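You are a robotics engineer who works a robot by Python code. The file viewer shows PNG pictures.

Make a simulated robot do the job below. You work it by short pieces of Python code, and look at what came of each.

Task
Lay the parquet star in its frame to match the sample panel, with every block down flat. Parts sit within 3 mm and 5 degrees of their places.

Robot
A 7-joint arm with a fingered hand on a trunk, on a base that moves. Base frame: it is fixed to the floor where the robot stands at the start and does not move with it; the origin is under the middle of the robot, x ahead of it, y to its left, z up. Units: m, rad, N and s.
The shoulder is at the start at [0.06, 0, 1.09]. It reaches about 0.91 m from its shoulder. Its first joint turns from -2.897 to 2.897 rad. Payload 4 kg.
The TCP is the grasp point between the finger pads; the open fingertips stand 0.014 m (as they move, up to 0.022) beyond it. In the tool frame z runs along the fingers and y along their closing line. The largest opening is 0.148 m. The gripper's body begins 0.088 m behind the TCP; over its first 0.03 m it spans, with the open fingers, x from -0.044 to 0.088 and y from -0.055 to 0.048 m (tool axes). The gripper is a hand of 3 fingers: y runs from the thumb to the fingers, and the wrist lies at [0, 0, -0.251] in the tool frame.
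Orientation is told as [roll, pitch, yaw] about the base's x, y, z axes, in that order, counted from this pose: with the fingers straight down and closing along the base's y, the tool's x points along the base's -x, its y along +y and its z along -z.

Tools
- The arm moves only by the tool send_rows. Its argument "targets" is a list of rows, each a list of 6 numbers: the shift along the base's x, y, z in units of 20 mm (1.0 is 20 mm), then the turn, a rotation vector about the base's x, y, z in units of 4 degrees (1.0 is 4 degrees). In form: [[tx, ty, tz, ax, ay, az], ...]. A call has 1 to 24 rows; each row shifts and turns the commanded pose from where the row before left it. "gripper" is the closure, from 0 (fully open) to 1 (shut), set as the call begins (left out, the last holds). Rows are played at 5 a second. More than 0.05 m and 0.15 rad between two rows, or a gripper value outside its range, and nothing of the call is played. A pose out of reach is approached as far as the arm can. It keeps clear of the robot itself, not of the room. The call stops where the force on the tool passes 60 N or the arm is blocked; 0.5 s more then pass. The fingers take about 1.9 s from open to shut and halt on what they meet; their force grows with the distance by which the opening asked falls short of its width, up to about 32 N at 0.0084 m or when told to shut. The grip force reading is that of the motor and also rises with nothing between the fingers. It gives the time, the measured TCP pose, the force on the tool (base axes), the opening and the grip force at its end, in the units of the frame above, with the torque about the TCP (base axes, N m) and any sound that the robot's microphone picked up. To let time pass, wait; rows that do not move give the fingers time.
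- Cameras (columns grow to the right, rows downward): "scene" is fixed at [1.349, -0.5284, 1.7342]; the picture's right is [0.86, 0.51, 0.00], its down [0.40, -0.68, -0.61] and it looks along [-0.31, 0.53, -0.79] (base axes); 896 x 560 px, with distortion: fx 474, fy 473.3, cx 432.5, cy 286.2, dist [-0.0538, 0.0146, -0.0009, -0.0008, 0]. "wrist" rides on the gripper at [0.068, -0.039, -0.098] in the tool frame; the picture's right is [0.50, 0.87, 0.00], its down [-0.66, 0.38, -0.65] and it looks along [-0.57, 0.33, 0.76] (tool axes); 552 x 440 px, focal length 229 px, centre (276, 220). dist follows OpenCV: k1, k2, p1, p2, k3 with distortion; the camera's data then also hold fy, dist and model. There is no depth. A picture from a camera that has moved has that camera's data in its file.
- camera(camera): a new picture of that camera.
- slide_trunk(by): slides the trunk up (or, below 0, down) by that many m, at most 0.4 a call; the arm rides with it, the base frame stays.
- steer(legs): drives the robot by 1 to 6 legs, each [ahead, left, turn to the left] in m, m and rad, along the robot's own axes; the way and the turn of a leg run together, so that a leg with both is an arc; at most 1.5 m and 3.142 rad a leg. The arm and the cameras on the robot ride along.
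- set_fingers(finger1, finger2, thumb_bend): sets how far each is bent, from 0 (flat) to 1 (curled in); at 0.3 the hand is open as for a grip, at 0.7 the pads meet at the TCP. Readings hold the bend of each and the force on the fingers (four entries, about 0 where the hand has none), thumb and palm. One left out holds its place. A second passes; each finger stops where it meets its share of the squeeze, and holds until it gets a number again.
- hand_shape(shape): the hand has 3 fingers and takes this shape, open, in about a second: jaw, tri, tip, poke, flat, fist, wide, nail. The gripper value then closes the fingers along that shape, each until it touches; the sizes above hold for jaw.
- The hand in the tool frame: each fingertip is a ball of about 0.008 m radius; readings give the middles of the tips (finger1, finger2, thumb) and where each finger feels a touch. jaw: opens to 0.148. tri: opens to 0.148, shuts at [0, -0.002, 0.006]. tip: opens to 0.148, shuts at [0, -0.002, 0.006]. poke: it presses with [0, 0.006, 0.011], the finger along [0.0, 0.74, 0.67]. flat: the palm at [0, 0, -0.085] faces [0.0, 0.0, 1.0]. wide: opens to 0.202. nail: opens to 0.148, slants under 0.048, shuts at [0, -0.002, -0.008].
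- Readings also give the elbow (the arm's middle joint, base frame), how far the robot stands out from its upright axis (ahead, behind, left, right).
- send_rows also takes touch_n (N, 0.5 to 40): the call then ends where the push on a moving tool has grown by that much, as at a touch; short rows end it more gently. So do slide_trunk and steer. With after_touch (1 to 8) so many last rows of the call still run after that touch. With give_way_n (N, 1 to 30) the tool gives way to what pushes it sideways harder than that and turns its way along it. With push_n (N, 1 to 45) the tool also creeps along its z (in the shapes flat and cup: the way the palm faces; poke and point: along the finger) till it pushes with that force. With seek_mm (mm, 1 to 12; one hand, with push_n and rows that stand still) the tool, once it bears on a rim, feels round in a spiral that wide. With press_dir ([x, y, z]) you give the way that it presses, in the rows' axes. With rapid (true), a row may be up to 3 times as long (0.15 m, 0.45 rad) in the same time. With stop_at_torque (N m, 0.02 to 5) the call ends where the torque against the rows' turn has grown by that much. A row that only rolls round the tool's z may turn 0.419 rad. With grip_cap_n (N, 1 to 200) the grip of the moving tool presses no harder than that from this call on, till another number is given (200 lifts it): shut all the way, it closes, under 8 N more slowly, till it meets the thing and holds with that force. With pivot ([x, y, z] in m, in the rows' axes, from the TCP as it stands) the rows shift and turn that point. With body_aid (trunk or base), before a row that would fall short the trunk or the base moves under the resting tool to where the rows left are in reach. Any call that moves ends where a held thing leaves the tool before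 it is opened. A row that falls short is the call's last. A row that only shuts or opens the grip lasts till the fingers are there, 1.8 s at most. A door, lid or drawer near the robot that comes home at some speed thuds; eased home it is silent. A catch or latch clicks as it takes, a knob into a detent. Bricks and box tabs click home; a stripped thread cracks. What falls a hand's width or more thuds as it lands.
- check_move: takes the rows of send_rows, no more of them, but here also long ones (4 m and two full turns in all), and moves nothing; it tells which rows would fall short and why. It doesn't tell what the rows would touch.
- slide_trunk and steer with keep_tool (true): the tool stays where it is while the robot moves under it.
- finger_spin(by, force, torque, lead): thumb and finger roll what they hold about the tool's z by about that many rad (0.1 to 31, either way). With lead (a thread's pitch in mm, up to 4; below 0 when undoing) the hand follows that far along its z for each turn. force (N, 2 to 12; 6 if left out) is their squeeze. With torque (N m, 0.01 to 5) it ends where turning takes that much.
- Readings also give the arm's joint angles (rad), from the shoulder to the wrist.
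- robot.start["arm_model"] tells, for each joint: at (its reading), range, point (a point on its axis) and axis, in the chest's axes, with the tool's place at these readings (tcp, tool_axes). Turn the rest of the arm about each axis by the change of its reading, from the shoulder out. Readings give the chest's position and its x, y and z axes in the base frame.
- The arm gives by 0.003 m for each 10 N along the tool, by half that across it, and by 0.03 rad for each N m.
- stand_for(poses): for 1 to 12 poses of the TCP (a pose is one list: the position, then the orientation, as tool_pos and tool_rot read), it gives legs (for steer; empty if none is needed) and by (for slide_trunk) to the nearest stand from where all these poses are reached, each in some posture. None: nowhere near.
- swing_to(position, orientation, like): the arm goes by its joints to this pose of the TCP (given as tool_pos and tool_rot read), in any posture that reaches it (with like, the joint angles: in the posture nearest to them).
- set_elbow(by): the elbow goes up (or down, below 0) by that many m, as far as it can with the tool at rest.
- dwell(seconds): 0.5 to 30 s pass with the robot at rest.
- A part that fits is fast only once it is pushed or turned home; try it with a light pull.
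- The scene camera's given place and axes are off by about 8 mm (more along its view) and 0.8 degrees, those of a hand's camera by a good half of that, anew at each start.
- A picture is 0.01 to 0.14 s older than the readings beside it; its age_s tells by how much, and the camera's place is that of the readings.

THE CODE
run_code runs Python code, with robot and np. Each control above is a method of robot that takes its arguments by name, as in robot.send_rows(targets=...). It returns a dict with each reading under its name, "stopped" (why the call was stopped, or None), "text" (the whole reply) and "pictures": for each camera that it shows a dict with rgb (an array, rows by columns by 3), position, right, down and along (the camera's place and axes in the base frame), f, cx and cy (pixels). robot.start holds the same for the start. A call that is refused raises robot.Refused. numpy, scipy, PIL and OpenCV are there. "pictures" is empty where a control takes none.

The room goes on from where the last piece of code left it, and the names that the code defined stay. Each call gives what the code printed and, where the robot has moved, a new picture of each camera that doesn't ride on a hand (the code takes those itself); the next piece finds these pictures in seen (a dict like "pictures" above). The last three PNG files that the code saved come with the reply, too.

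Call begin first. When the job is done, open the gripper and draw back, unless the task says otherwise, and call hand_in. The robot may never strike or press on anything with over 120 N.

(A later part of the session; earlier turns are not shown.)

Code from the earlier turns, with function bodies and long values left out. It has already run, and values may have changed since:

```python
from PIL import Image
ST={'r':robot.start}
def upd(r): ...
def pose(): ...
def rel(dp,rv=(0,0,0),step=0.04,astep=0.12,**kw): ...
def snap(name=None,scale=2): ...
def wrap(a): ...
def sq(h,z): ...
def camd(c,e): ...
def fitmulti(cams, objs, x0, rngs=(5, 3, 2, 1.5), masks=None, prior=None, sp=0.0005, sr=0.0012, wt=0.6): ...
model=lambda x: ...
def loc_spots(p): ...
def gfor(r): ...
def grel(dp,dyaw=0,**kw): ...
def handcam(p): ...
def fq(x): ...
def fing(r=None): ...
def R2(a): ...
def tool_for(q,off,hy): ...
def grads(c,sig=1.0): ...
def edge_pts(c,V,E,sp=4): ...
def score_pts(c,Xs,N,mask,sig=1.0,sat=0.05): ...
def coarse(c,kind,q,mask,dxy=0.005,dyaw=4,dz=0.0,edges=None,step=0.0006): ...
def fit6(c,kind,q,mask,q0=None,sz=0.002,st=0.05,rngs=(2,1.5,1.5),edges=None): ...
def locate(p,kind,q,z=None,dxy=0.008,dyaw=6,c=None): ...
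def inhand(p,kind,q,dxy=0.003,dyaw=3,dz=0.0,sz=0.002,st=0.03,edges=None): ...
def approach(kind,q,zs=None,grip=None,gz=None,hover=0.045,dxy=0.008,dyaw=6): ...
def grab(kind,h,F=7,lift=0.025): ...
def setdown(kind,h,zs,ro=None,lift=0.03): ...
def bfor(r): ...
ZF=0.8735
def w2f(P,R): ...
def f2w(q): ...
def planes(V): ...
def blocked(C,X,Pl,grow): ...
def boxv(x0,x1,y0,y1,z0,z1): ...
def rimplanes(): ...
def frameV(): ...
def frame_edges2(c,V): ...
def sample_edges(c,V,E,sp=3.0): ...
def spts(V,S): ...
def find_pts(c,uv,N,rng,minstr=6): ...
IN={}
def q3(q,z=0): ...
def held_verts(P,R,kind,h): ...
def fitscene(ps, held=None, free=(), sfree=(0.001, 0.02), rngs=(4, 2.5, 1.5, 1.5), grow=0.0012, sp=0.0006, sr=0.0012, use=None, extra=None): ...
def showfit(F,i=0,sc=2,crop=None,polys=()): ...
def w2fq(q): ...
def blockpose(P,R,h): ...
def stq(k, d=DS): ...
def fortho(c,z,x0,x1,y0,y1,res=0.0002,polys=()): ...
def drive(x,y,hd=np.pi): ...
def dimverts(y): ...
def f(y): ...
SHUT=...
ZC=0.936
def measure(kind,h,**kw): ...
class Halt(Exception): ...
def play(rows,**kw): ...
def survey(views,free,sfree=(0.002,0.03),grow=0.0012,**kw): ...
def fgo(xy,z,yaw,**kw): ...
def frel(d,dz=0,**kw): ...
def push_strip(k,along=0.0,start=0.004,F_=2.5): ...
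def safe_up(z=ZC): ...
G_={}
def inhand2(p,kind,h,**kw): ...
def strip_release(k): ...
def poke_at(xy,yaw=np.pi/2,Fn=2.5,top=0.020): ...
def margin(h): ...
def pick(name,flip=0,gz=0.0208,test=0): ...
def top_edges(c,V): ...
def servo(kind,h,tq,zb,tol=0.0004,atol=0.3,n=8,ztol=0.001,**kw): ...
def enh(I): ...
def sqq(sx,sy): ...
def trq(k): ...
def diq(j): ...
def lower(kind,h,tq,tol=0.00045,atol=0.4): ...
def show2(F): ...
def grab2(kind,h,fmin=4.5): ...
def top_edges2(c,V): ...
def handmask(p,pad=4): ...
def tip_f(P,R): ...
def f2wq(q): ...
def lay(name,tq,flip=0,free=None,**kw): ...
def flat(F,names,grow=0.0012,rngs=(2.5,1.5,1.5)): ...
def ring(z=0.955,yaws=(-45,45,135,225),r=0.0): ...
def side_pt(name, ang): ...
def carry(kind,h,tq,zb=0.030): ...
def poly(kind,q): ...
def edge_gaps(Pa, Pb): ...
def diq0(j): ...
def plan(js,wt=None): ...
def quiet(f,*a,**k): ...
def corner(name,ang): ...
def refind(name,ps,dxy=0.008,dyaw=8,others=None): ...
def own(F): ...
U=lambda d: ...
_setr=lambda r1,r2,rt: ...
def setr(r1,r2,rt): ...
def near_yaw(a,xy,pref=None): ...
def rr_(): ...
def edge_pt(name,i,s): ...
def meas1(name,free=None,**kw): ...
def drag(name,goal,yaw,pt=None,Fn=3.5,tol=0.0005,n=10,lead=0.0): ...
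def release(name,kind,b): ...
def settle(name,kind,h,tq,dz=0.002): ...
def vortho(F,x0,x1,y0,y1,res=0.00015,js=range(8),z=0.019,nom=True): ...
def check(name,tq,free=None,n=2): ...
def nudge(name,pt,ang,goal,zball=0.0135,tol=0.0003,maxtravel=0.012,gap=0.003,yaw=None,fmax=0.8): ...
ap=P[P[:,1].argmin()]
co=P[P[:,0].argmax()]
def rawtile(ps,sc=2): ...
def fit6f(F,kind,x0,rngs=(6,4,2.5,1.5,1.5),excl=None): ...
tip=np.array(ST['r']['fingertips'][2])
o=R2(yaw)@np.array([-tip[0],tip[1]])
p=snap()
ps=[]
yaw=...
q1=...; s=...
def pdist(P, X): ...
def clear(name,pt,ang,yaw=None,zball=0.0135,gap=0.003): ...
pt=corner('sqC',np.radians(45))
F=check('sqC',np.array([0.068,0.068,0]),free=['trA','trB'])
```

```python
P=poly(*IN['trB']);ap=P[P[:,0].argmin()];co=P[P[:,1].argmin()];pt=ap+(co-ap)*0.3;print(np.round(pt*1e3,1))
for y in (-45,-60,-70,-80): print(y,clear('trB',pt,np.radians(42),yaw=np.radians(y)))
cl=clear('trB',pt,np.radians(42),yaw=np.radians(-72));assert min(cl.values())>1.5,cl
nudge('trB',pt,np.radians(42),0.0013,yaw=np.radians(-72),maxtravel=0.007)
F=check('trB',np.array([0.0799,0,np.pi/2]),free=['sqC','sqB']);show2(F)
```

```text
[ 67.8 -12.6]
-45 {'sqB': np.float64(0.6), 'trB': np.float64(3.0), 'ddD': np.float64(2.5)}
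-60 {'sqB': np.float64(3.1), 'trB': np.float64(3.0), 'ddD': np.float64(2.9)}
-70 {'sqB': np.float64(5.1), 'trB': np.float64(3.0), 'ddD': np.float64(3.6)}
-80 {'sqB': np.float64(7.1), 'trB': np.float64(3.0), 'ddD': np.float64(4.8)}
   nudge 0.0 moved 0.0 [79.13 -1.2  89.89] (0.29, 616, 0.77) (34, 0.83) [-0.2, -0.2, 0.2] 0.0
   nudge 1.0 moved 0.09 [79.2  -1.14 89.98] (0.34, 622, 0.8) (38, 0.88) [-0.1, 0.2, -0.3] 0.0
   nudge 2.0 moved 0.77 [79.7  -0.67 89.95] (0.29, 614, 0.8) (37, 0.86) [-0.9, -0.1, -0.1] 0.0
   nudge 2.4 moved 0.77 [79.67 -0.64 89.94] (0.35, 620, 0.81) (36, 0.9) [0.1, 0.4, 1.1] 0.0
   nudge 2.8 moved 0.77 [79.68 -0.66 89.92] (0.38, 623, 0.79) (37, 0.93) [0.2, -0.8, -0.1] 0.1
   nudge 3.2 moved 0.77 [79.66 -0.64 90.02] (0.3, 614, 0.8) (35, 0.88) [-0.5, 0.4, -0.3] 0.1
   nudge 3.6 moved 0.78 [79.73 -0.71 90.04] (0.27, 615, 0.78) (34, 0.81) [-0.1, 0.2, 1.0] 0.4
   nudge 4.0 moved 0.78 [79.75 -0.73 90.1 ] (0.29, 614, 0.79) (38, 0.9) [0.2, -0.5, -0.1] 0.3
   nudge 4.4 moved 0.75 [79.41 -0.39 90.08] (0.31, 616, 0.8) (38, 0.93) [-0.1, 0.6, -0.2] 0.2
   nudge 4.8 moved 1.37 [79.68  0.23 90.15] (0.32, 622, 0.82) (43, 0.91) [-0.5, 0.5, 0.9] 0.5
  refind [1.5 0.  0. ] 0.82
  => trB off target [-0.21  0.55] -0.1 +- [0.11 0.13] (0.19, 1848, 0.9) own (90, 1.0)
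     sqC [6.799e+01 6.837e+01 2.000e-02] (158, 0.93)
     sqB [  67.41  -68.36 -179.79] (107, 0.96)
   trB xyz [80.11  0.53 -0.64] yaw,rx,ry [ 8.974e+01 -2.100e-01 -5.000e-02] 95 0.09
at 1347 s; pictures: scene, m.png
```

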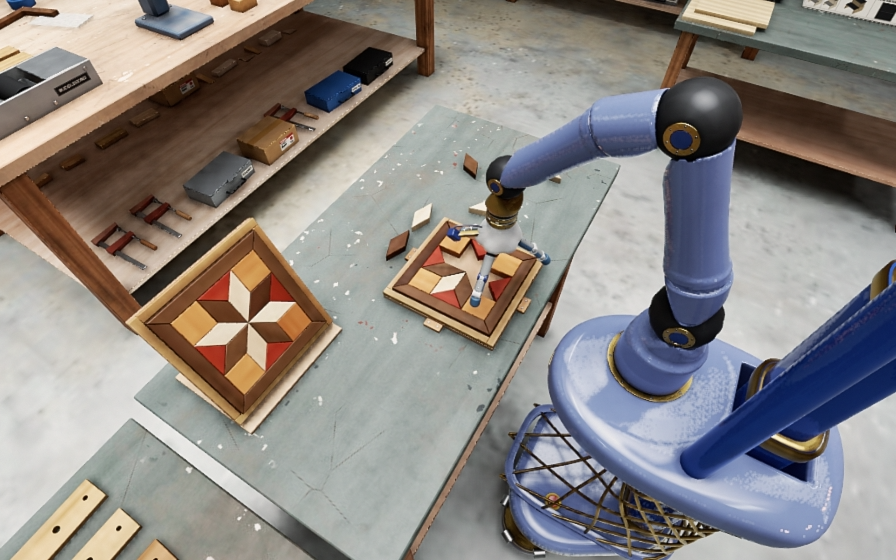

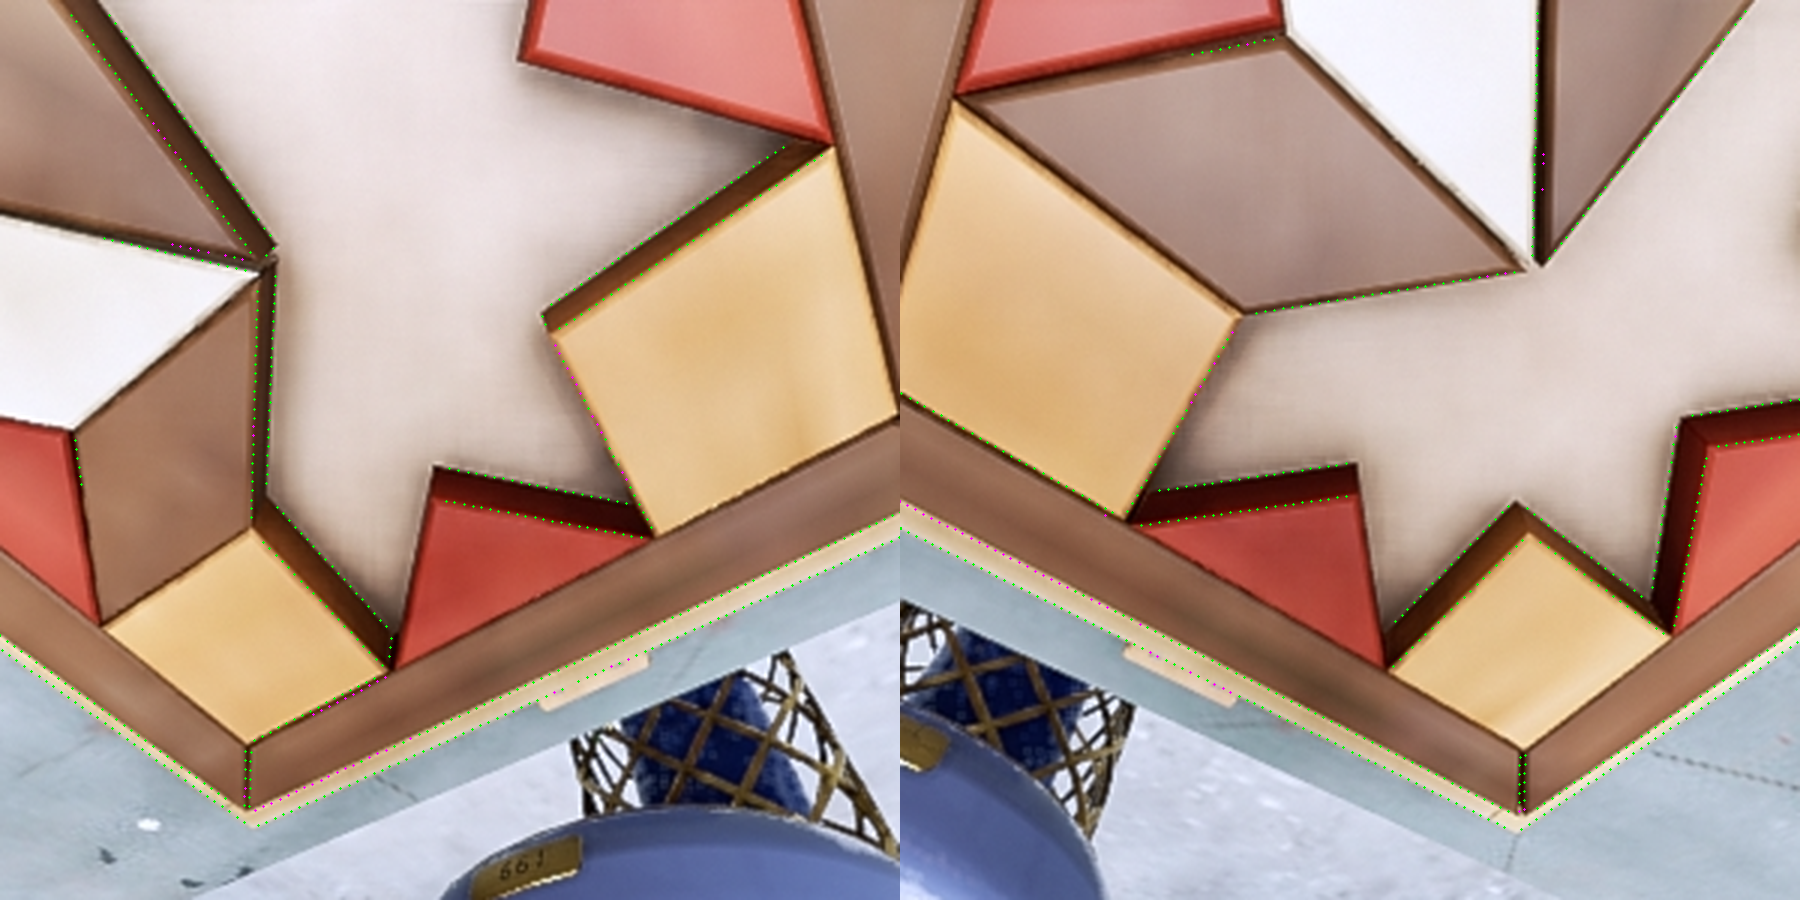

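```python
IN['sqB'][1][0]=0.0678
T=plan([3,2,1,0,7],{7:1.5})
j=3;tq=T[j].copy();tq[2]=wrap(tq[2]-np.pi);G_['tq']=tq;print(np.round(tq*[1e3,1e3,57.296],2))
drive(1.545,0.12);rel([0,0,0],grip_cap_n=12)
h=pick('dlA',flip=np.pi)
h=carry('di',h,tq,zb=0.03);h,b,F,ok=lower('di',h,tq);print(ok)
showfit(F,sc=3).save('m.png')
```

```text
slot 3 dev [-0.25  0.66] 0.47 gaps [1.1 0.8 1.5 1.  0.8 1.1 1.5 1.3]
  slot 2 dev [-0.46  1.71] 0.23 gaps [1.3 1.2 1.1 1.4 1.3 1.5 1.6 1.3]
  slot 1 dev [ 0.14 -0.01] -0.03 gaps [0.6 1.  1.1 1.2 1.3 1.6 0.9 1.2]
  slot 0 dev [0.71 0.49] 0.19 gaps [0.9 0.6 1.2 1.  1.2 0.9 1.7 1.5]
  slot 7 dev [ 0.52 -0.22] -0.03 gaps [1.3 1.6 1.5 1.4 1.6 1.3 1.5 1.7]
[-48.05  20.46 -22.03]
base [1.5476, 0.124, -3.14]
found xyz [871.96 207.87   2.08] yaw,rx,ry [90.28] (0.1, 166, 0.95, 0.76)
  pre xyz [  0.39  -1.7  -20.83] yaw,rx,ry [ 0.16  0.16 -0.07] (0.12, 172, 0.94, 0.74)
  grip 0.028 0.028 [4.0, 3.9, 0.1, 0.0, 6.7, 0.0]
  shut xyz [  0.26  -2.23 -21.37] yaw,rx,ry [-0.74  0.18 -0.15] (0.1, 147, 0.88, 0.67)
  lifted xyz [  0.5   -1.95 -22.11] yaw,rx,ry [-0.84  0.38 -0.36] (0.07, 146, 0.99, 0.68) [4.2, 4.4, 0.0, 0.0, 7.0, 0.0]
  margin 2.3
  carried xyz [  0.71  -2.01 -21.97] yaw,rx,ry [-0.81  0.93 -0.67] (0.12, 142, 0.91) 0.6 [-0.223, 0.541, -0.267, 1.719, 0.173, 0.904, 1.84] [4.1, 4.5, 0.0, 0.0, 7.1, 0.0]
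  z 30.1 err [1.07 0.54] yaw 0.23 tilt [ 0.8 -1. ] (0.14, 722, 0.9) (0.08, 98, 0.86) F [-0.4, 0.0, 0.8]
  z 23.9 err [0.17 0.05] yaw 0.16 tilt [ 0.7 -1. ] (0.16, 736, 0.86) (0.11, 98, 0.85) F [-0.6, 0.3, 0.1]
  z 22.2 err [ 0.09 -0.04] yaw 0.11 tilt [ 0.7 -1. ] (0.16, 714, 0.89) (0.1, 97, 0.89) F [-0.2, -0.2, -0.1]
  z 22.2 err [ 0.09 -0.05] yaw 0.09 tilt [ 0.7 -1. ] (0.16, 713, 0.89) (0.11, 99, 0.87) F [-0.2, -0.2, -0.1]
  z 14.0 err [-0.19 -0.29] yaw -0.21 tilt [ 0.7 -1. ] (0.17, 718, 0.9) (0.1, 99, 0.93) F [-0.1, 1.1, 0.7]
  z 14.7 err [-0.25 -0.37] yaw -0.17 tilt [ 0.7 -1. ] (0.17, 717, 0.9) (0.1, 100, 0.95) F [0.4, 0.1, -0.2]
True
at 1368 s; pictures: scene, m.png
```

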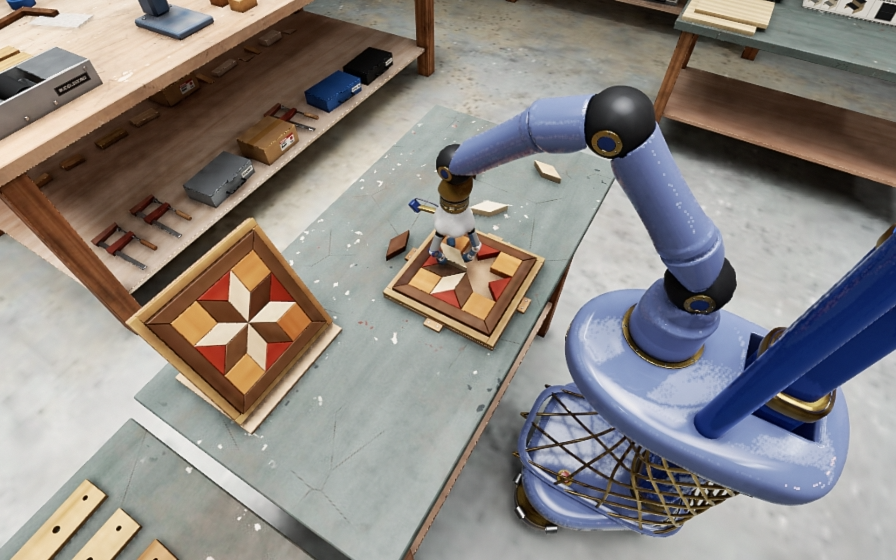

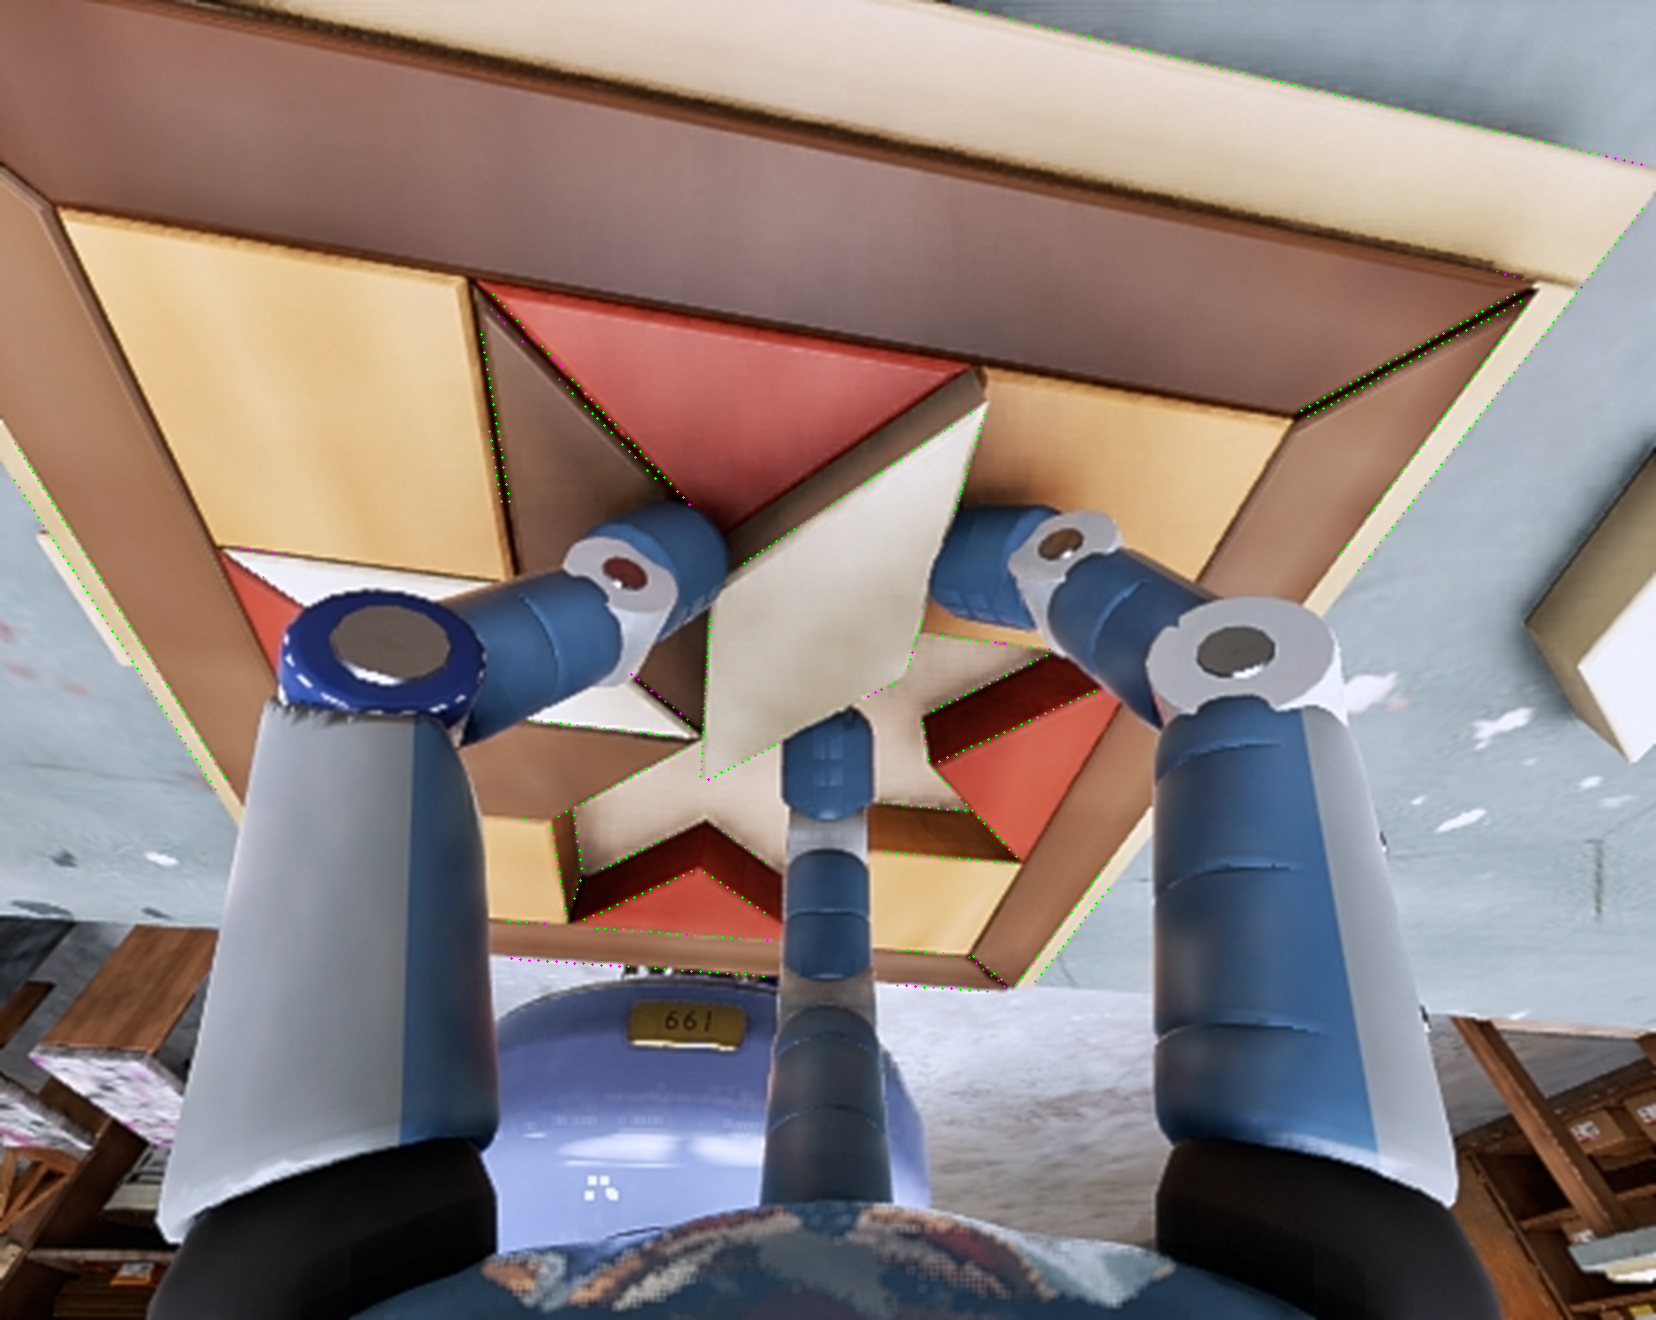

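```python
settle('dlA','di',h,tq,dz=0.0015);F=check('dlA',tq);vortho(F,-0.11,0.02,-0.05,0.075,js=[3,4,5,6]).save('m.png');print(np.round(poly('di',IN['dlA'][1])*1e3,1))
```

```text
before release [-0.34 -0.34] z 13.6 yaw -0.21 [ 0.7 -1. ] (0.19, 636, 0.89) (0.11, 99, 0.93) [1.2, 0.3, -0.4] [4.4, 4.4, 0.0, 0.1, 6.9, 0.0]
  cap 4 [1.1, 1.0, 0.0, 0.0, 1.8, 0.0] [30.5 30.7 30.5] None
  cap 2.5 [0.7, 0.7, 0.0, 0.0, 1.1, 0.0] [30.5 30.7 30.5] None
  cap 1.5 [0.7, 0.5, 0.1, 0.0, 0.9, 0.0] [30.5 30.7 30.6] None
  cap 1.0 [0.6, 0.4, 0.0, 0.1, 0.8, 0.0] [30.5 30.7 31.5] None
  released [0.0, 0.0, 0.0, 0.0, 0.0, 0.1] [31.5 31.2 33.7] [0.2, -0.3, -0.1] None
  refind [ 2. -1.  0.] 0.83
  => dlA off target [ 0.76 -0.6 ] -0.27 +- [0.21 0.12] (0.17, 1871, 0.89) own (124, 0.93)
   dlA xyz [-47.56  19.88  -0.18] yaw,rx,ry [-2.233e+01 -2.000e-02  5.300e-01] 130 0.16
[[-94.   39. ]
 [-55.2   0.5]
 [ -0.5   0.7]
 [-39.3  39.2]]
at 1382 s; pictures: scene, m.png
```

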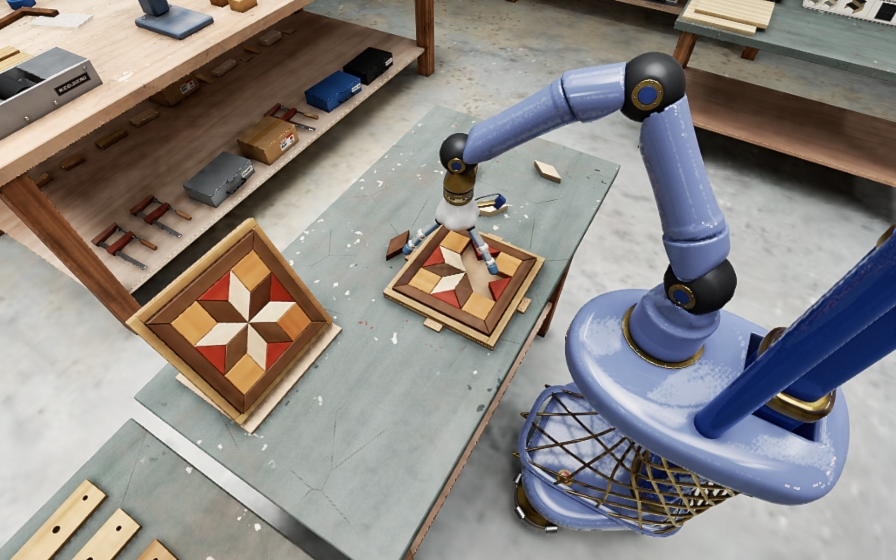

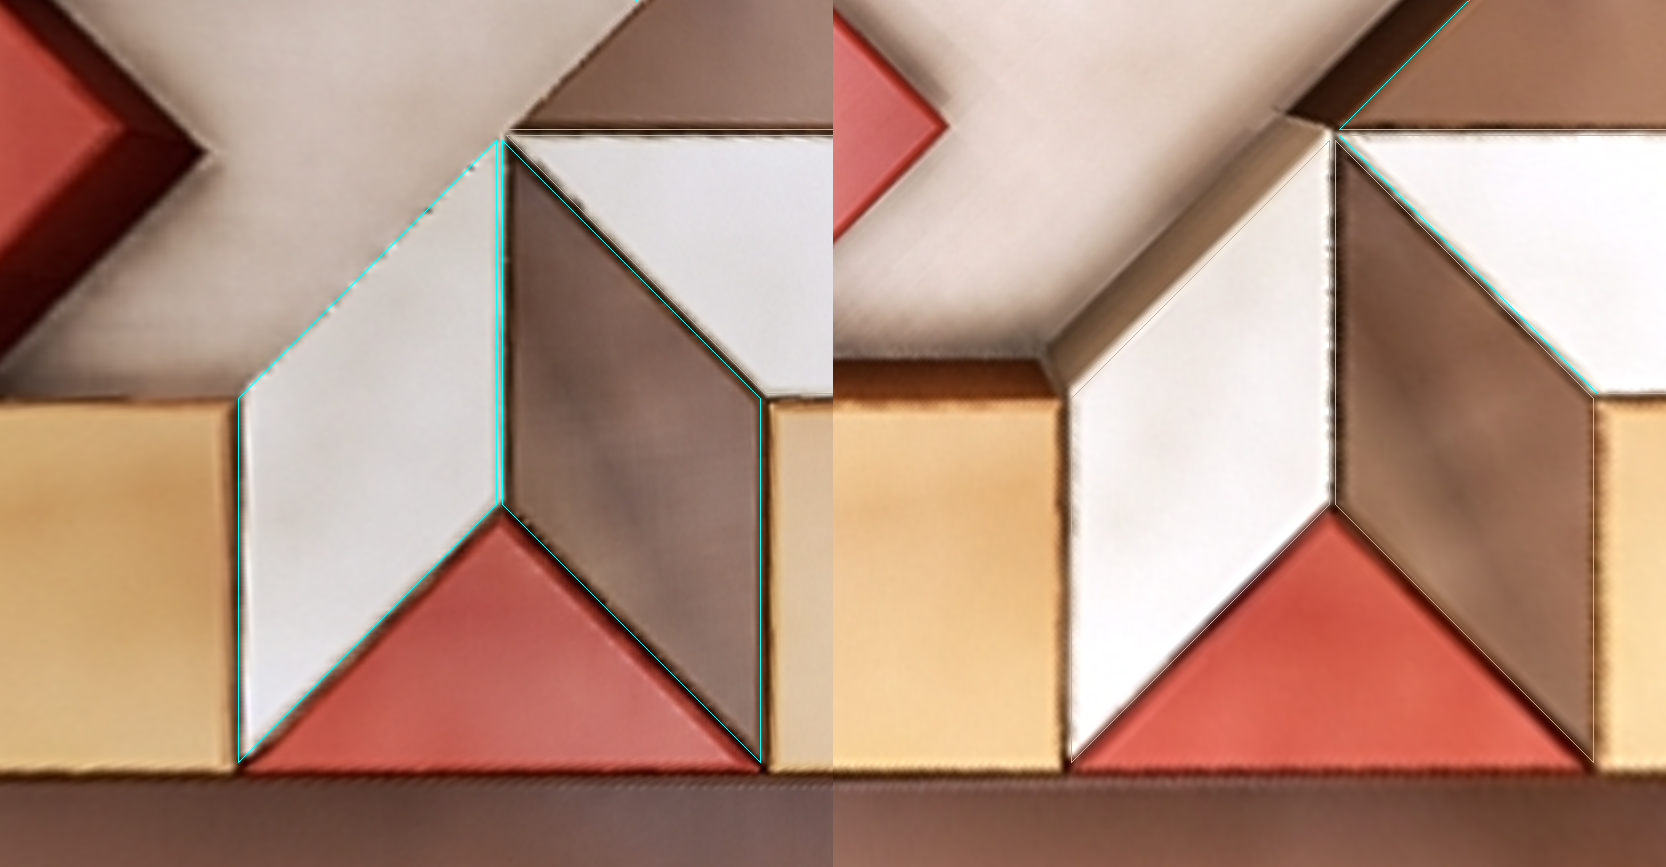

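```python
IN['ddB'][1]=np.array([-0.0479,-0.0198,np.radians(22.7)])
T=plan([2,1,0,7],{7:1.5})
j=2;tq=T[j].copy();tq[:2]=diq0(j)[:2]+(T[j]-diq0(j))[:2]*0.75;tq[2]=wrap(tq[2]-np.pi);G_['tq']=tq;print(np.round(tq*[1e3,1e3,57.296],2))
rel([0,0,0],grip_cap_n=12)
h=pick('ddA',flip=np.pi)
h=carry('di',h,tq,zb=0.03);h,b,F,ok=lower('di',h,tq);print(ok)
showfit(F,sc=3).save('m.png')
```

```text
slot 2 dev [-0.48  1.52] 0.1 gaps [1.2 1.3 1.2 1.5 1.2 1.3 1.5 1.4]
  slot 1 dev [ 0.1  -0.05] -0.07 gaps [0.6 1.1 1.1 1.2 1.4 1.5 0.9 1.2]
  slot 0 dev [0.71 0.5 ] 0.18 gaps [0.9 0.7 1.2 1.  1.2 0.9 1.7 1.5]
  slot 7 dev [ 0.51 -0.21] -0.03 gaps [1.3 1.6 1.5 1.4 1.6 1.3 1.5 1.7]
[-20.16  48.94 -67.4 ]
found xyz [869.16  96.91   1.72] yaw,rx,ry [88.92] (0.08, 165, 0.98, 0.85)
  touch [0.8685, 0.096, 0.8831] [0.3, -0.3, 1.8]
Traceback (most recent call last):
  File "code112", line 5, in <module>
    h=pick('ddA',flip=np.pi)
  File "code59", line 9, in pick
    if h is None: tile(ims).save('m.png');raise Halt('approach failed')
                                          ^^^^^^^^^^^^^^^^^^^^^^^^^^^^^
Halt: approach failed
at 1389 s; pictures: scene, m.png
```

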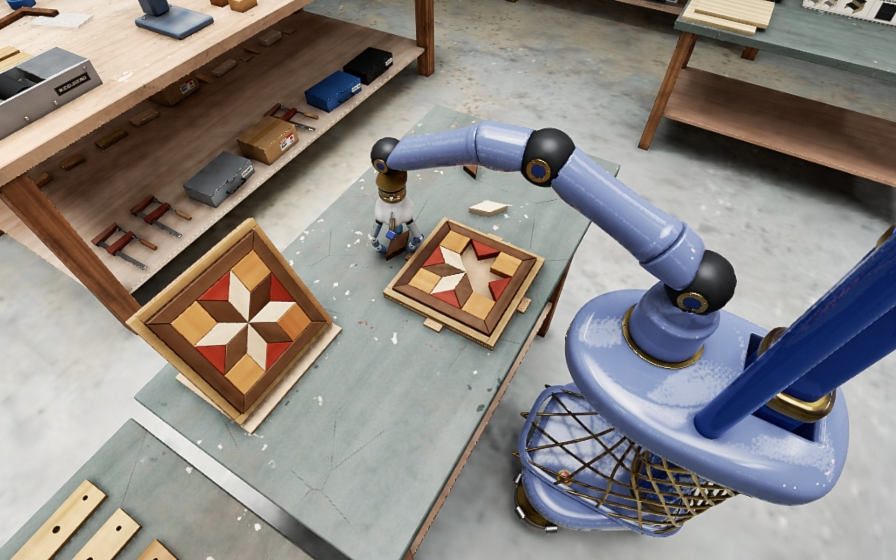

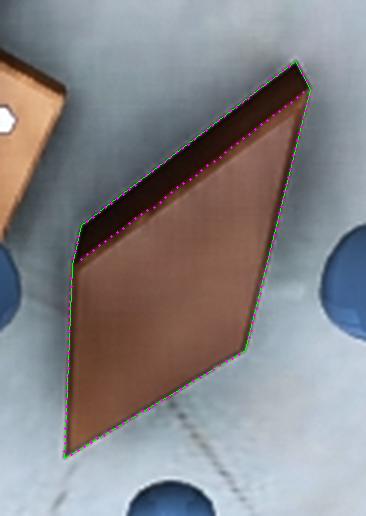

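```python
print(ST['r']['finger forces'],ST['r'].get('touch'),rr_())
p=snap();Image.fromarray(p['rgb']).resize((1656,1320),Image.BICUBIC).save('m.png')
h,info,im2=inhand(p,'di',np.array([0,-0.002,-0.0215,0,0,0]),st=0.003,sz=0.0007);print(fq(h),info)
```

```text
[0.0, 0.0, 0.0, 0.1, 1.3, 0.0] [None, None, [0.0002, -0.0415, 0.0136]] [38.8 38.8 39.1]
xyz [ -0.78  -1.46 -21.55] yaw,rx,ry [-0.26  0.03 -0.04] (0.09, 173, 0.93, 0.82)
at 1389 s; pictures: m.png
```

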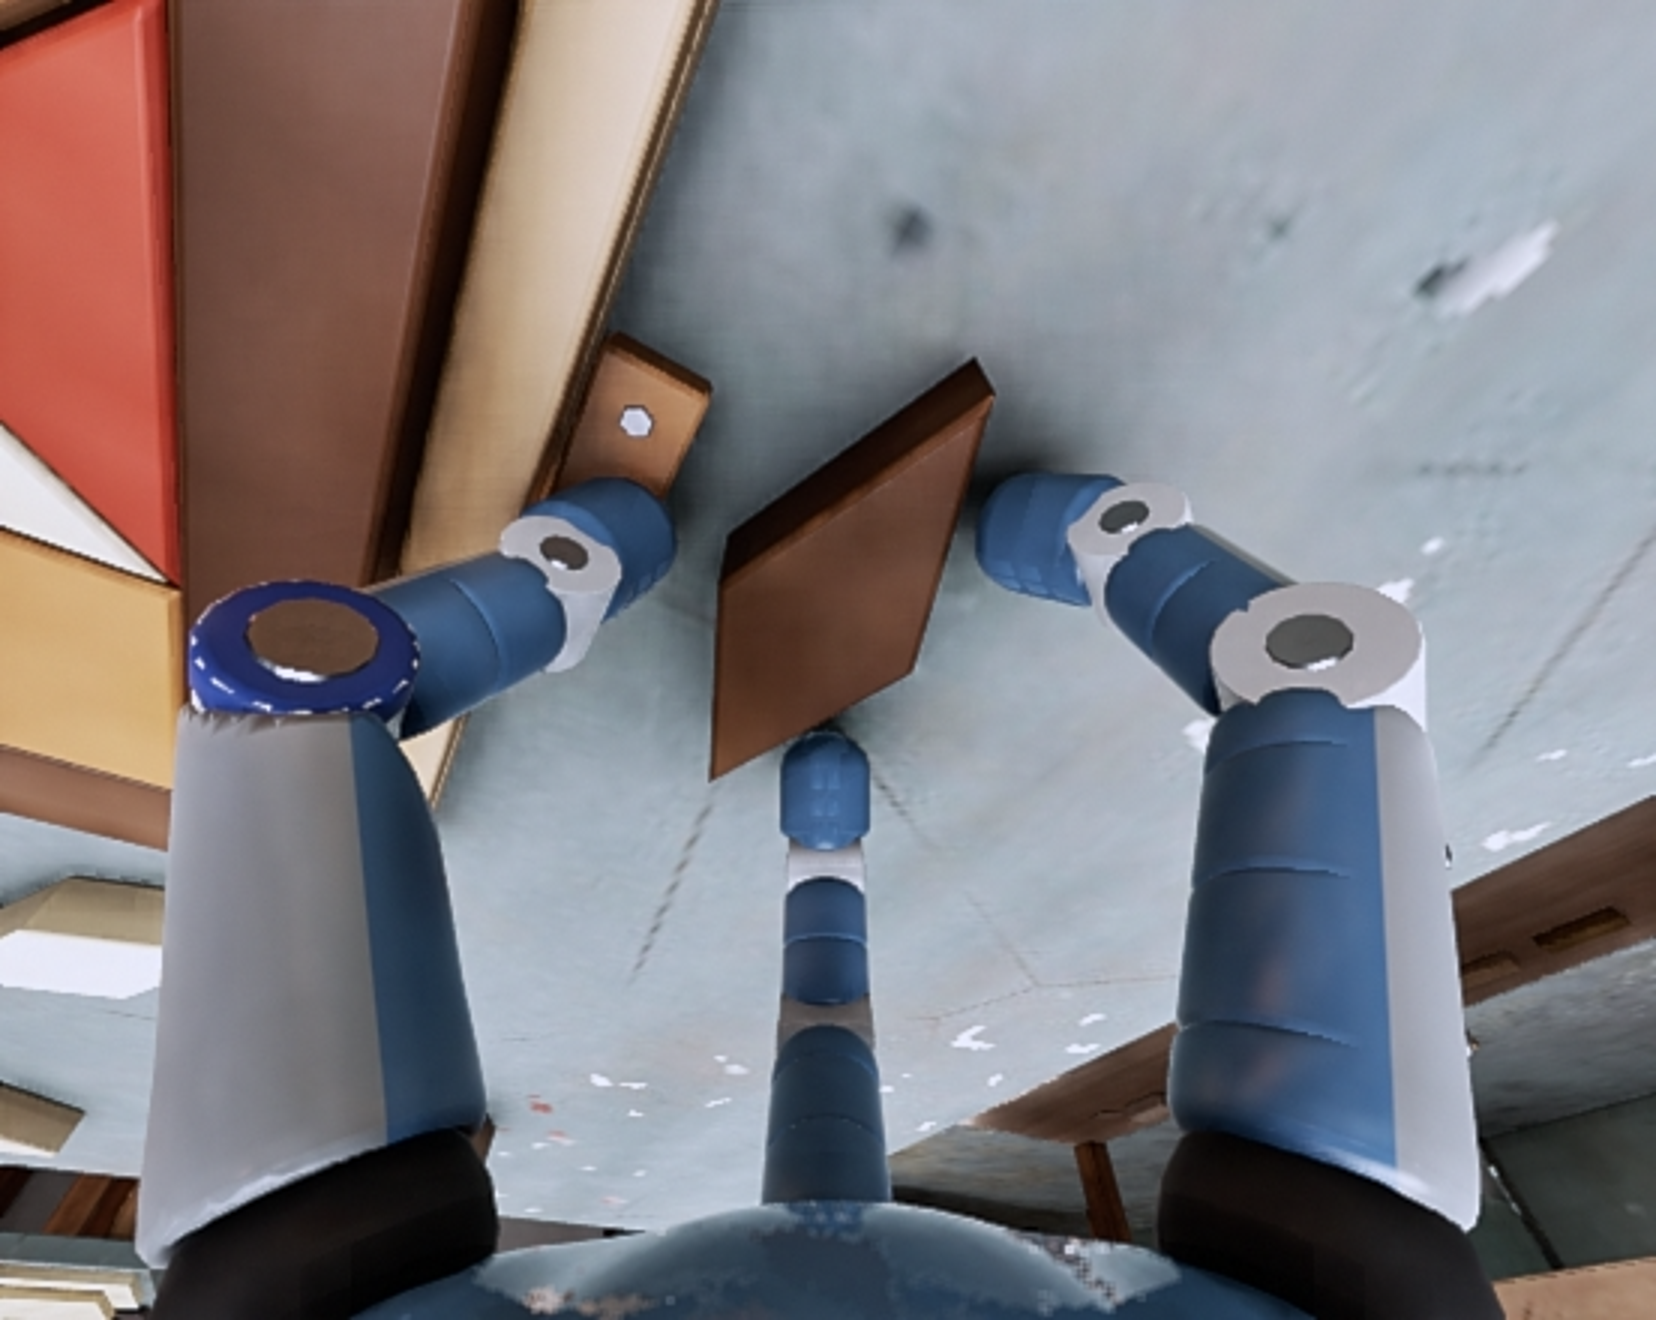

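```python
rel([0,0,0.0012]);r=setr(0.034,0.034,0.0325);print(r['finger forces'],rr_())
r=rel([0,0,-0.002],step=0.001,touch_n=2);print(r['finger forces'],r['stopped'])
h,info,im2=inhand(snap(),'di',h,st=0.003,sz=0.0007);print(fq(h),info)
assert -0.0218<h[2]<-0.0198 and r['finger forces'][4]<0.8
SH=SHUT['di'];SHUT['di']=SH[1:]
h,ok,i2=grab2('di',h);SHUT['di']=SH;print(ok,margin(h))
assert ok and margin(h)>0.0015
rel([0,0,ZC-pose()[0][2]],step=0.015)
h=carry('di',h,tq,zb=0.03);h,b,F,ok=lower('di',h,tq);print(ok)
showfit(F,sc=3).save('m.png')
```

```text
[0.0, 0.0, 0.1, 0.0, 0.1, 0.0] [35.6 36.3 34.4]
[0.0, 0.1, 0.0, 0.0, 0.0, 0.1] None
xyz [ -0.87  -2.11 -21.17] yaw,rx,ry [-0.22  0.02 -0.07] (0.11, 169, 0.92, 0.82)
  grip 0.028 0.028 [4.8, 4.1, 0.1, 0.0, 7.4, 0.0]
  shut xyz [ -0.4   -2.19 -21.43] yaw,rx,ry [-0.03 -0.38  0.05] (0.08, 143, 0.94, 0.75)
  lifted xyz [ -0.36  -2.23 -21.67] yaw,rx,ry [ 0.04 -1.05  0.4 ] (0.11, 145, 0.89, 0.75) [4.7, 4.1, 0.0, 0.0, 7.2, 0.0]
True 0.002662118869763582
  carried xyz [ -0.31  -2.32 -21.67] yaw,rx,ry [ 0.08 -1.44  0.4 ] (0.14, 147, 0.86) 0.7 [-0.391, 0.506, -0.539, 1.847, 0.319, 0.88, 2.468] [4.7, 4.0, 0.1, 0.0, 7.2, 0.1]
  z 30.7 err [ 0.06 -0.54] yaw 0.19 tilt [-0.4  1.5] (0.28, 606, 0.79) (0.14, 100, 0.77) F [0.1, -0.5, 0.8]
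  z 22.7 err [ 0.64 -0.03] yaw -0.08 tilt [-0.5  1.4] (0.27, 620, 0.75) (0.31, 100, 0.72) F [0.2, 0.3, 0.6]
  z 22.7 err [ 0.64 -0.03] yaw -0.08 tilt [-0.5  1.4] (0.27, 620, 0.75) (0.28, 100, 0.74) F [0.2, 0.3, 0.6]
  z 15.0 err [-0.15 -0.42] yaw 0.08 tilt [-0.6  1.3] (0.26, 607, 0.75) (0.15, 99, 0.83) F [0.4, 0.3, 0.0]
True
at 1403 s; pictures: scene, m.png
```

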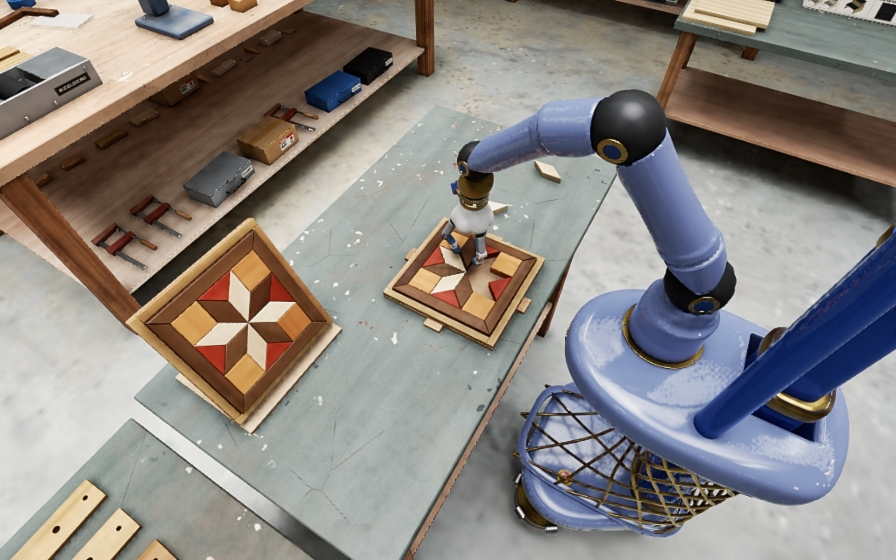

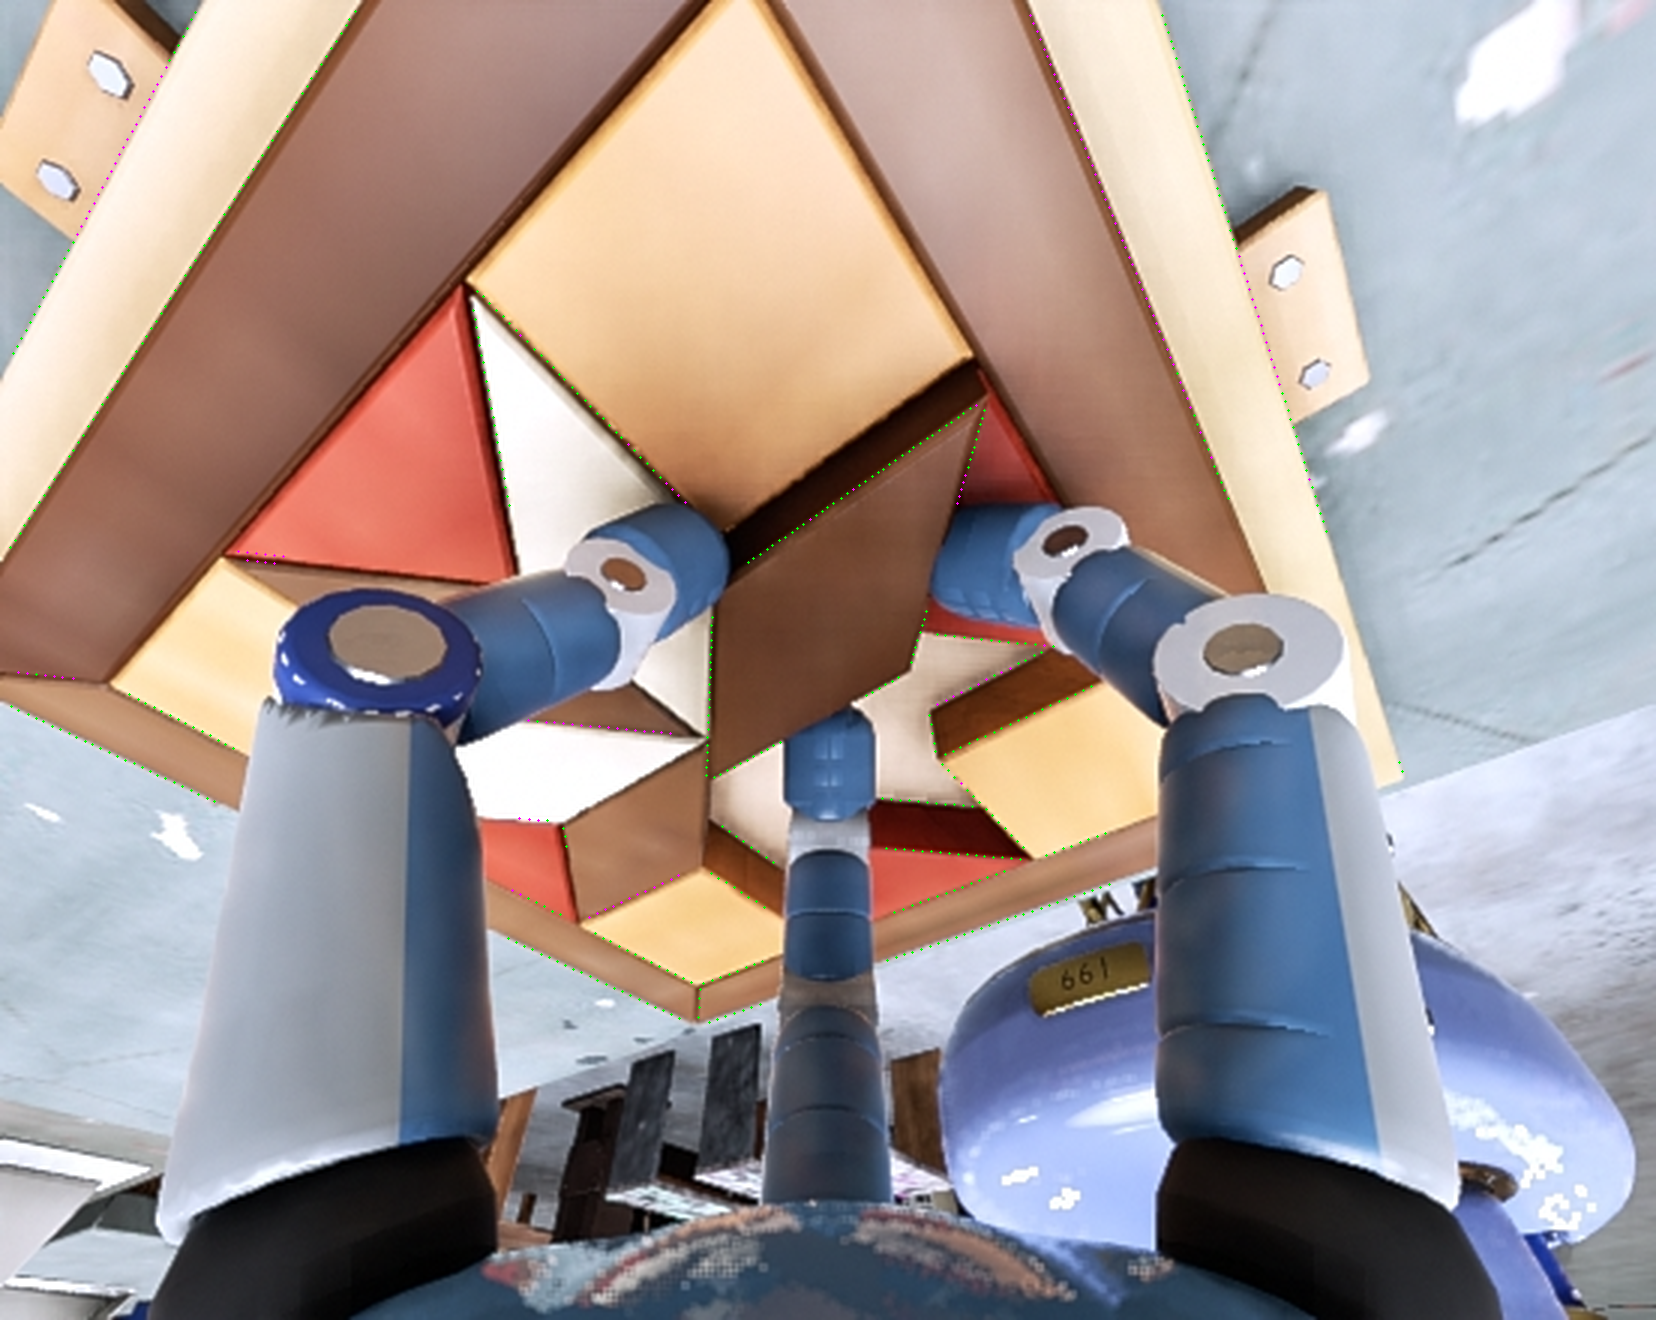

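```python
settle('ddA','di',h,tq,dz=0.0015);F=check('ddA',tq,free=['trA']);vortho(F,-0.075,0.05,-0.02,0.11,js=[2,3,4,5,6]).save('m.png');print(np.round(poly('di',IN['ddA'][1])*1e3,1))
```

```text
before release [-0.21 -0.91] z 13.5 yaw 0.38 [-0.4  1.4] (0.26, 608, 0.75) (0.16, 98, 0.85) [-1.0, -0.4, -0.1] [4.8, 4.0, 0.1, 0.0, 7.3, 0.1]
  cap 4 [1.0, 1.1, 0.1, 0.0, 1.7, 0.1] [30.9 30.1 29.6] None
  cap 2.5 [0.5, 0.6, 0.1, 0.0, 0.9, 0.0] [30.1 30.  30.3] None
  cap 1.5 [0.4, 0.6, 0.0, 0.1, 0.8, 0.1] [30.1 30.  30.3] None
  cap 1.0 [0.4, 0.6, 0.1, 0.1, 0.7, 0.1] [30.1 30.3 30.3] None
  released [0.0, 0.0, 0.1, 0.1, 0.0, 0.1] [31.2 31.6 33. ] [-0.4, 0.1, 0.3] None
  refind [-1.   0.5  0. ] 0.89
  => ddA off target [-0.7  -0.36] 0.0 +- [0.14 0.3 ] (0.2, 1718, 0.87) own (84, 0.81)
     trA [   1.29   80.17 -179.85] (96, 0.94)
   ddA xyz [-20.48  48.34   0.78] yaw,rx,ry [-67.44   1.23  -2.89] 115 0.13
[[-40.3  95.2]
 [-40.2  40.5]
 [ -1.4   1.9]
 [ -1.5  56.6]]
at 1417 s; pictures: scene, m.png
```

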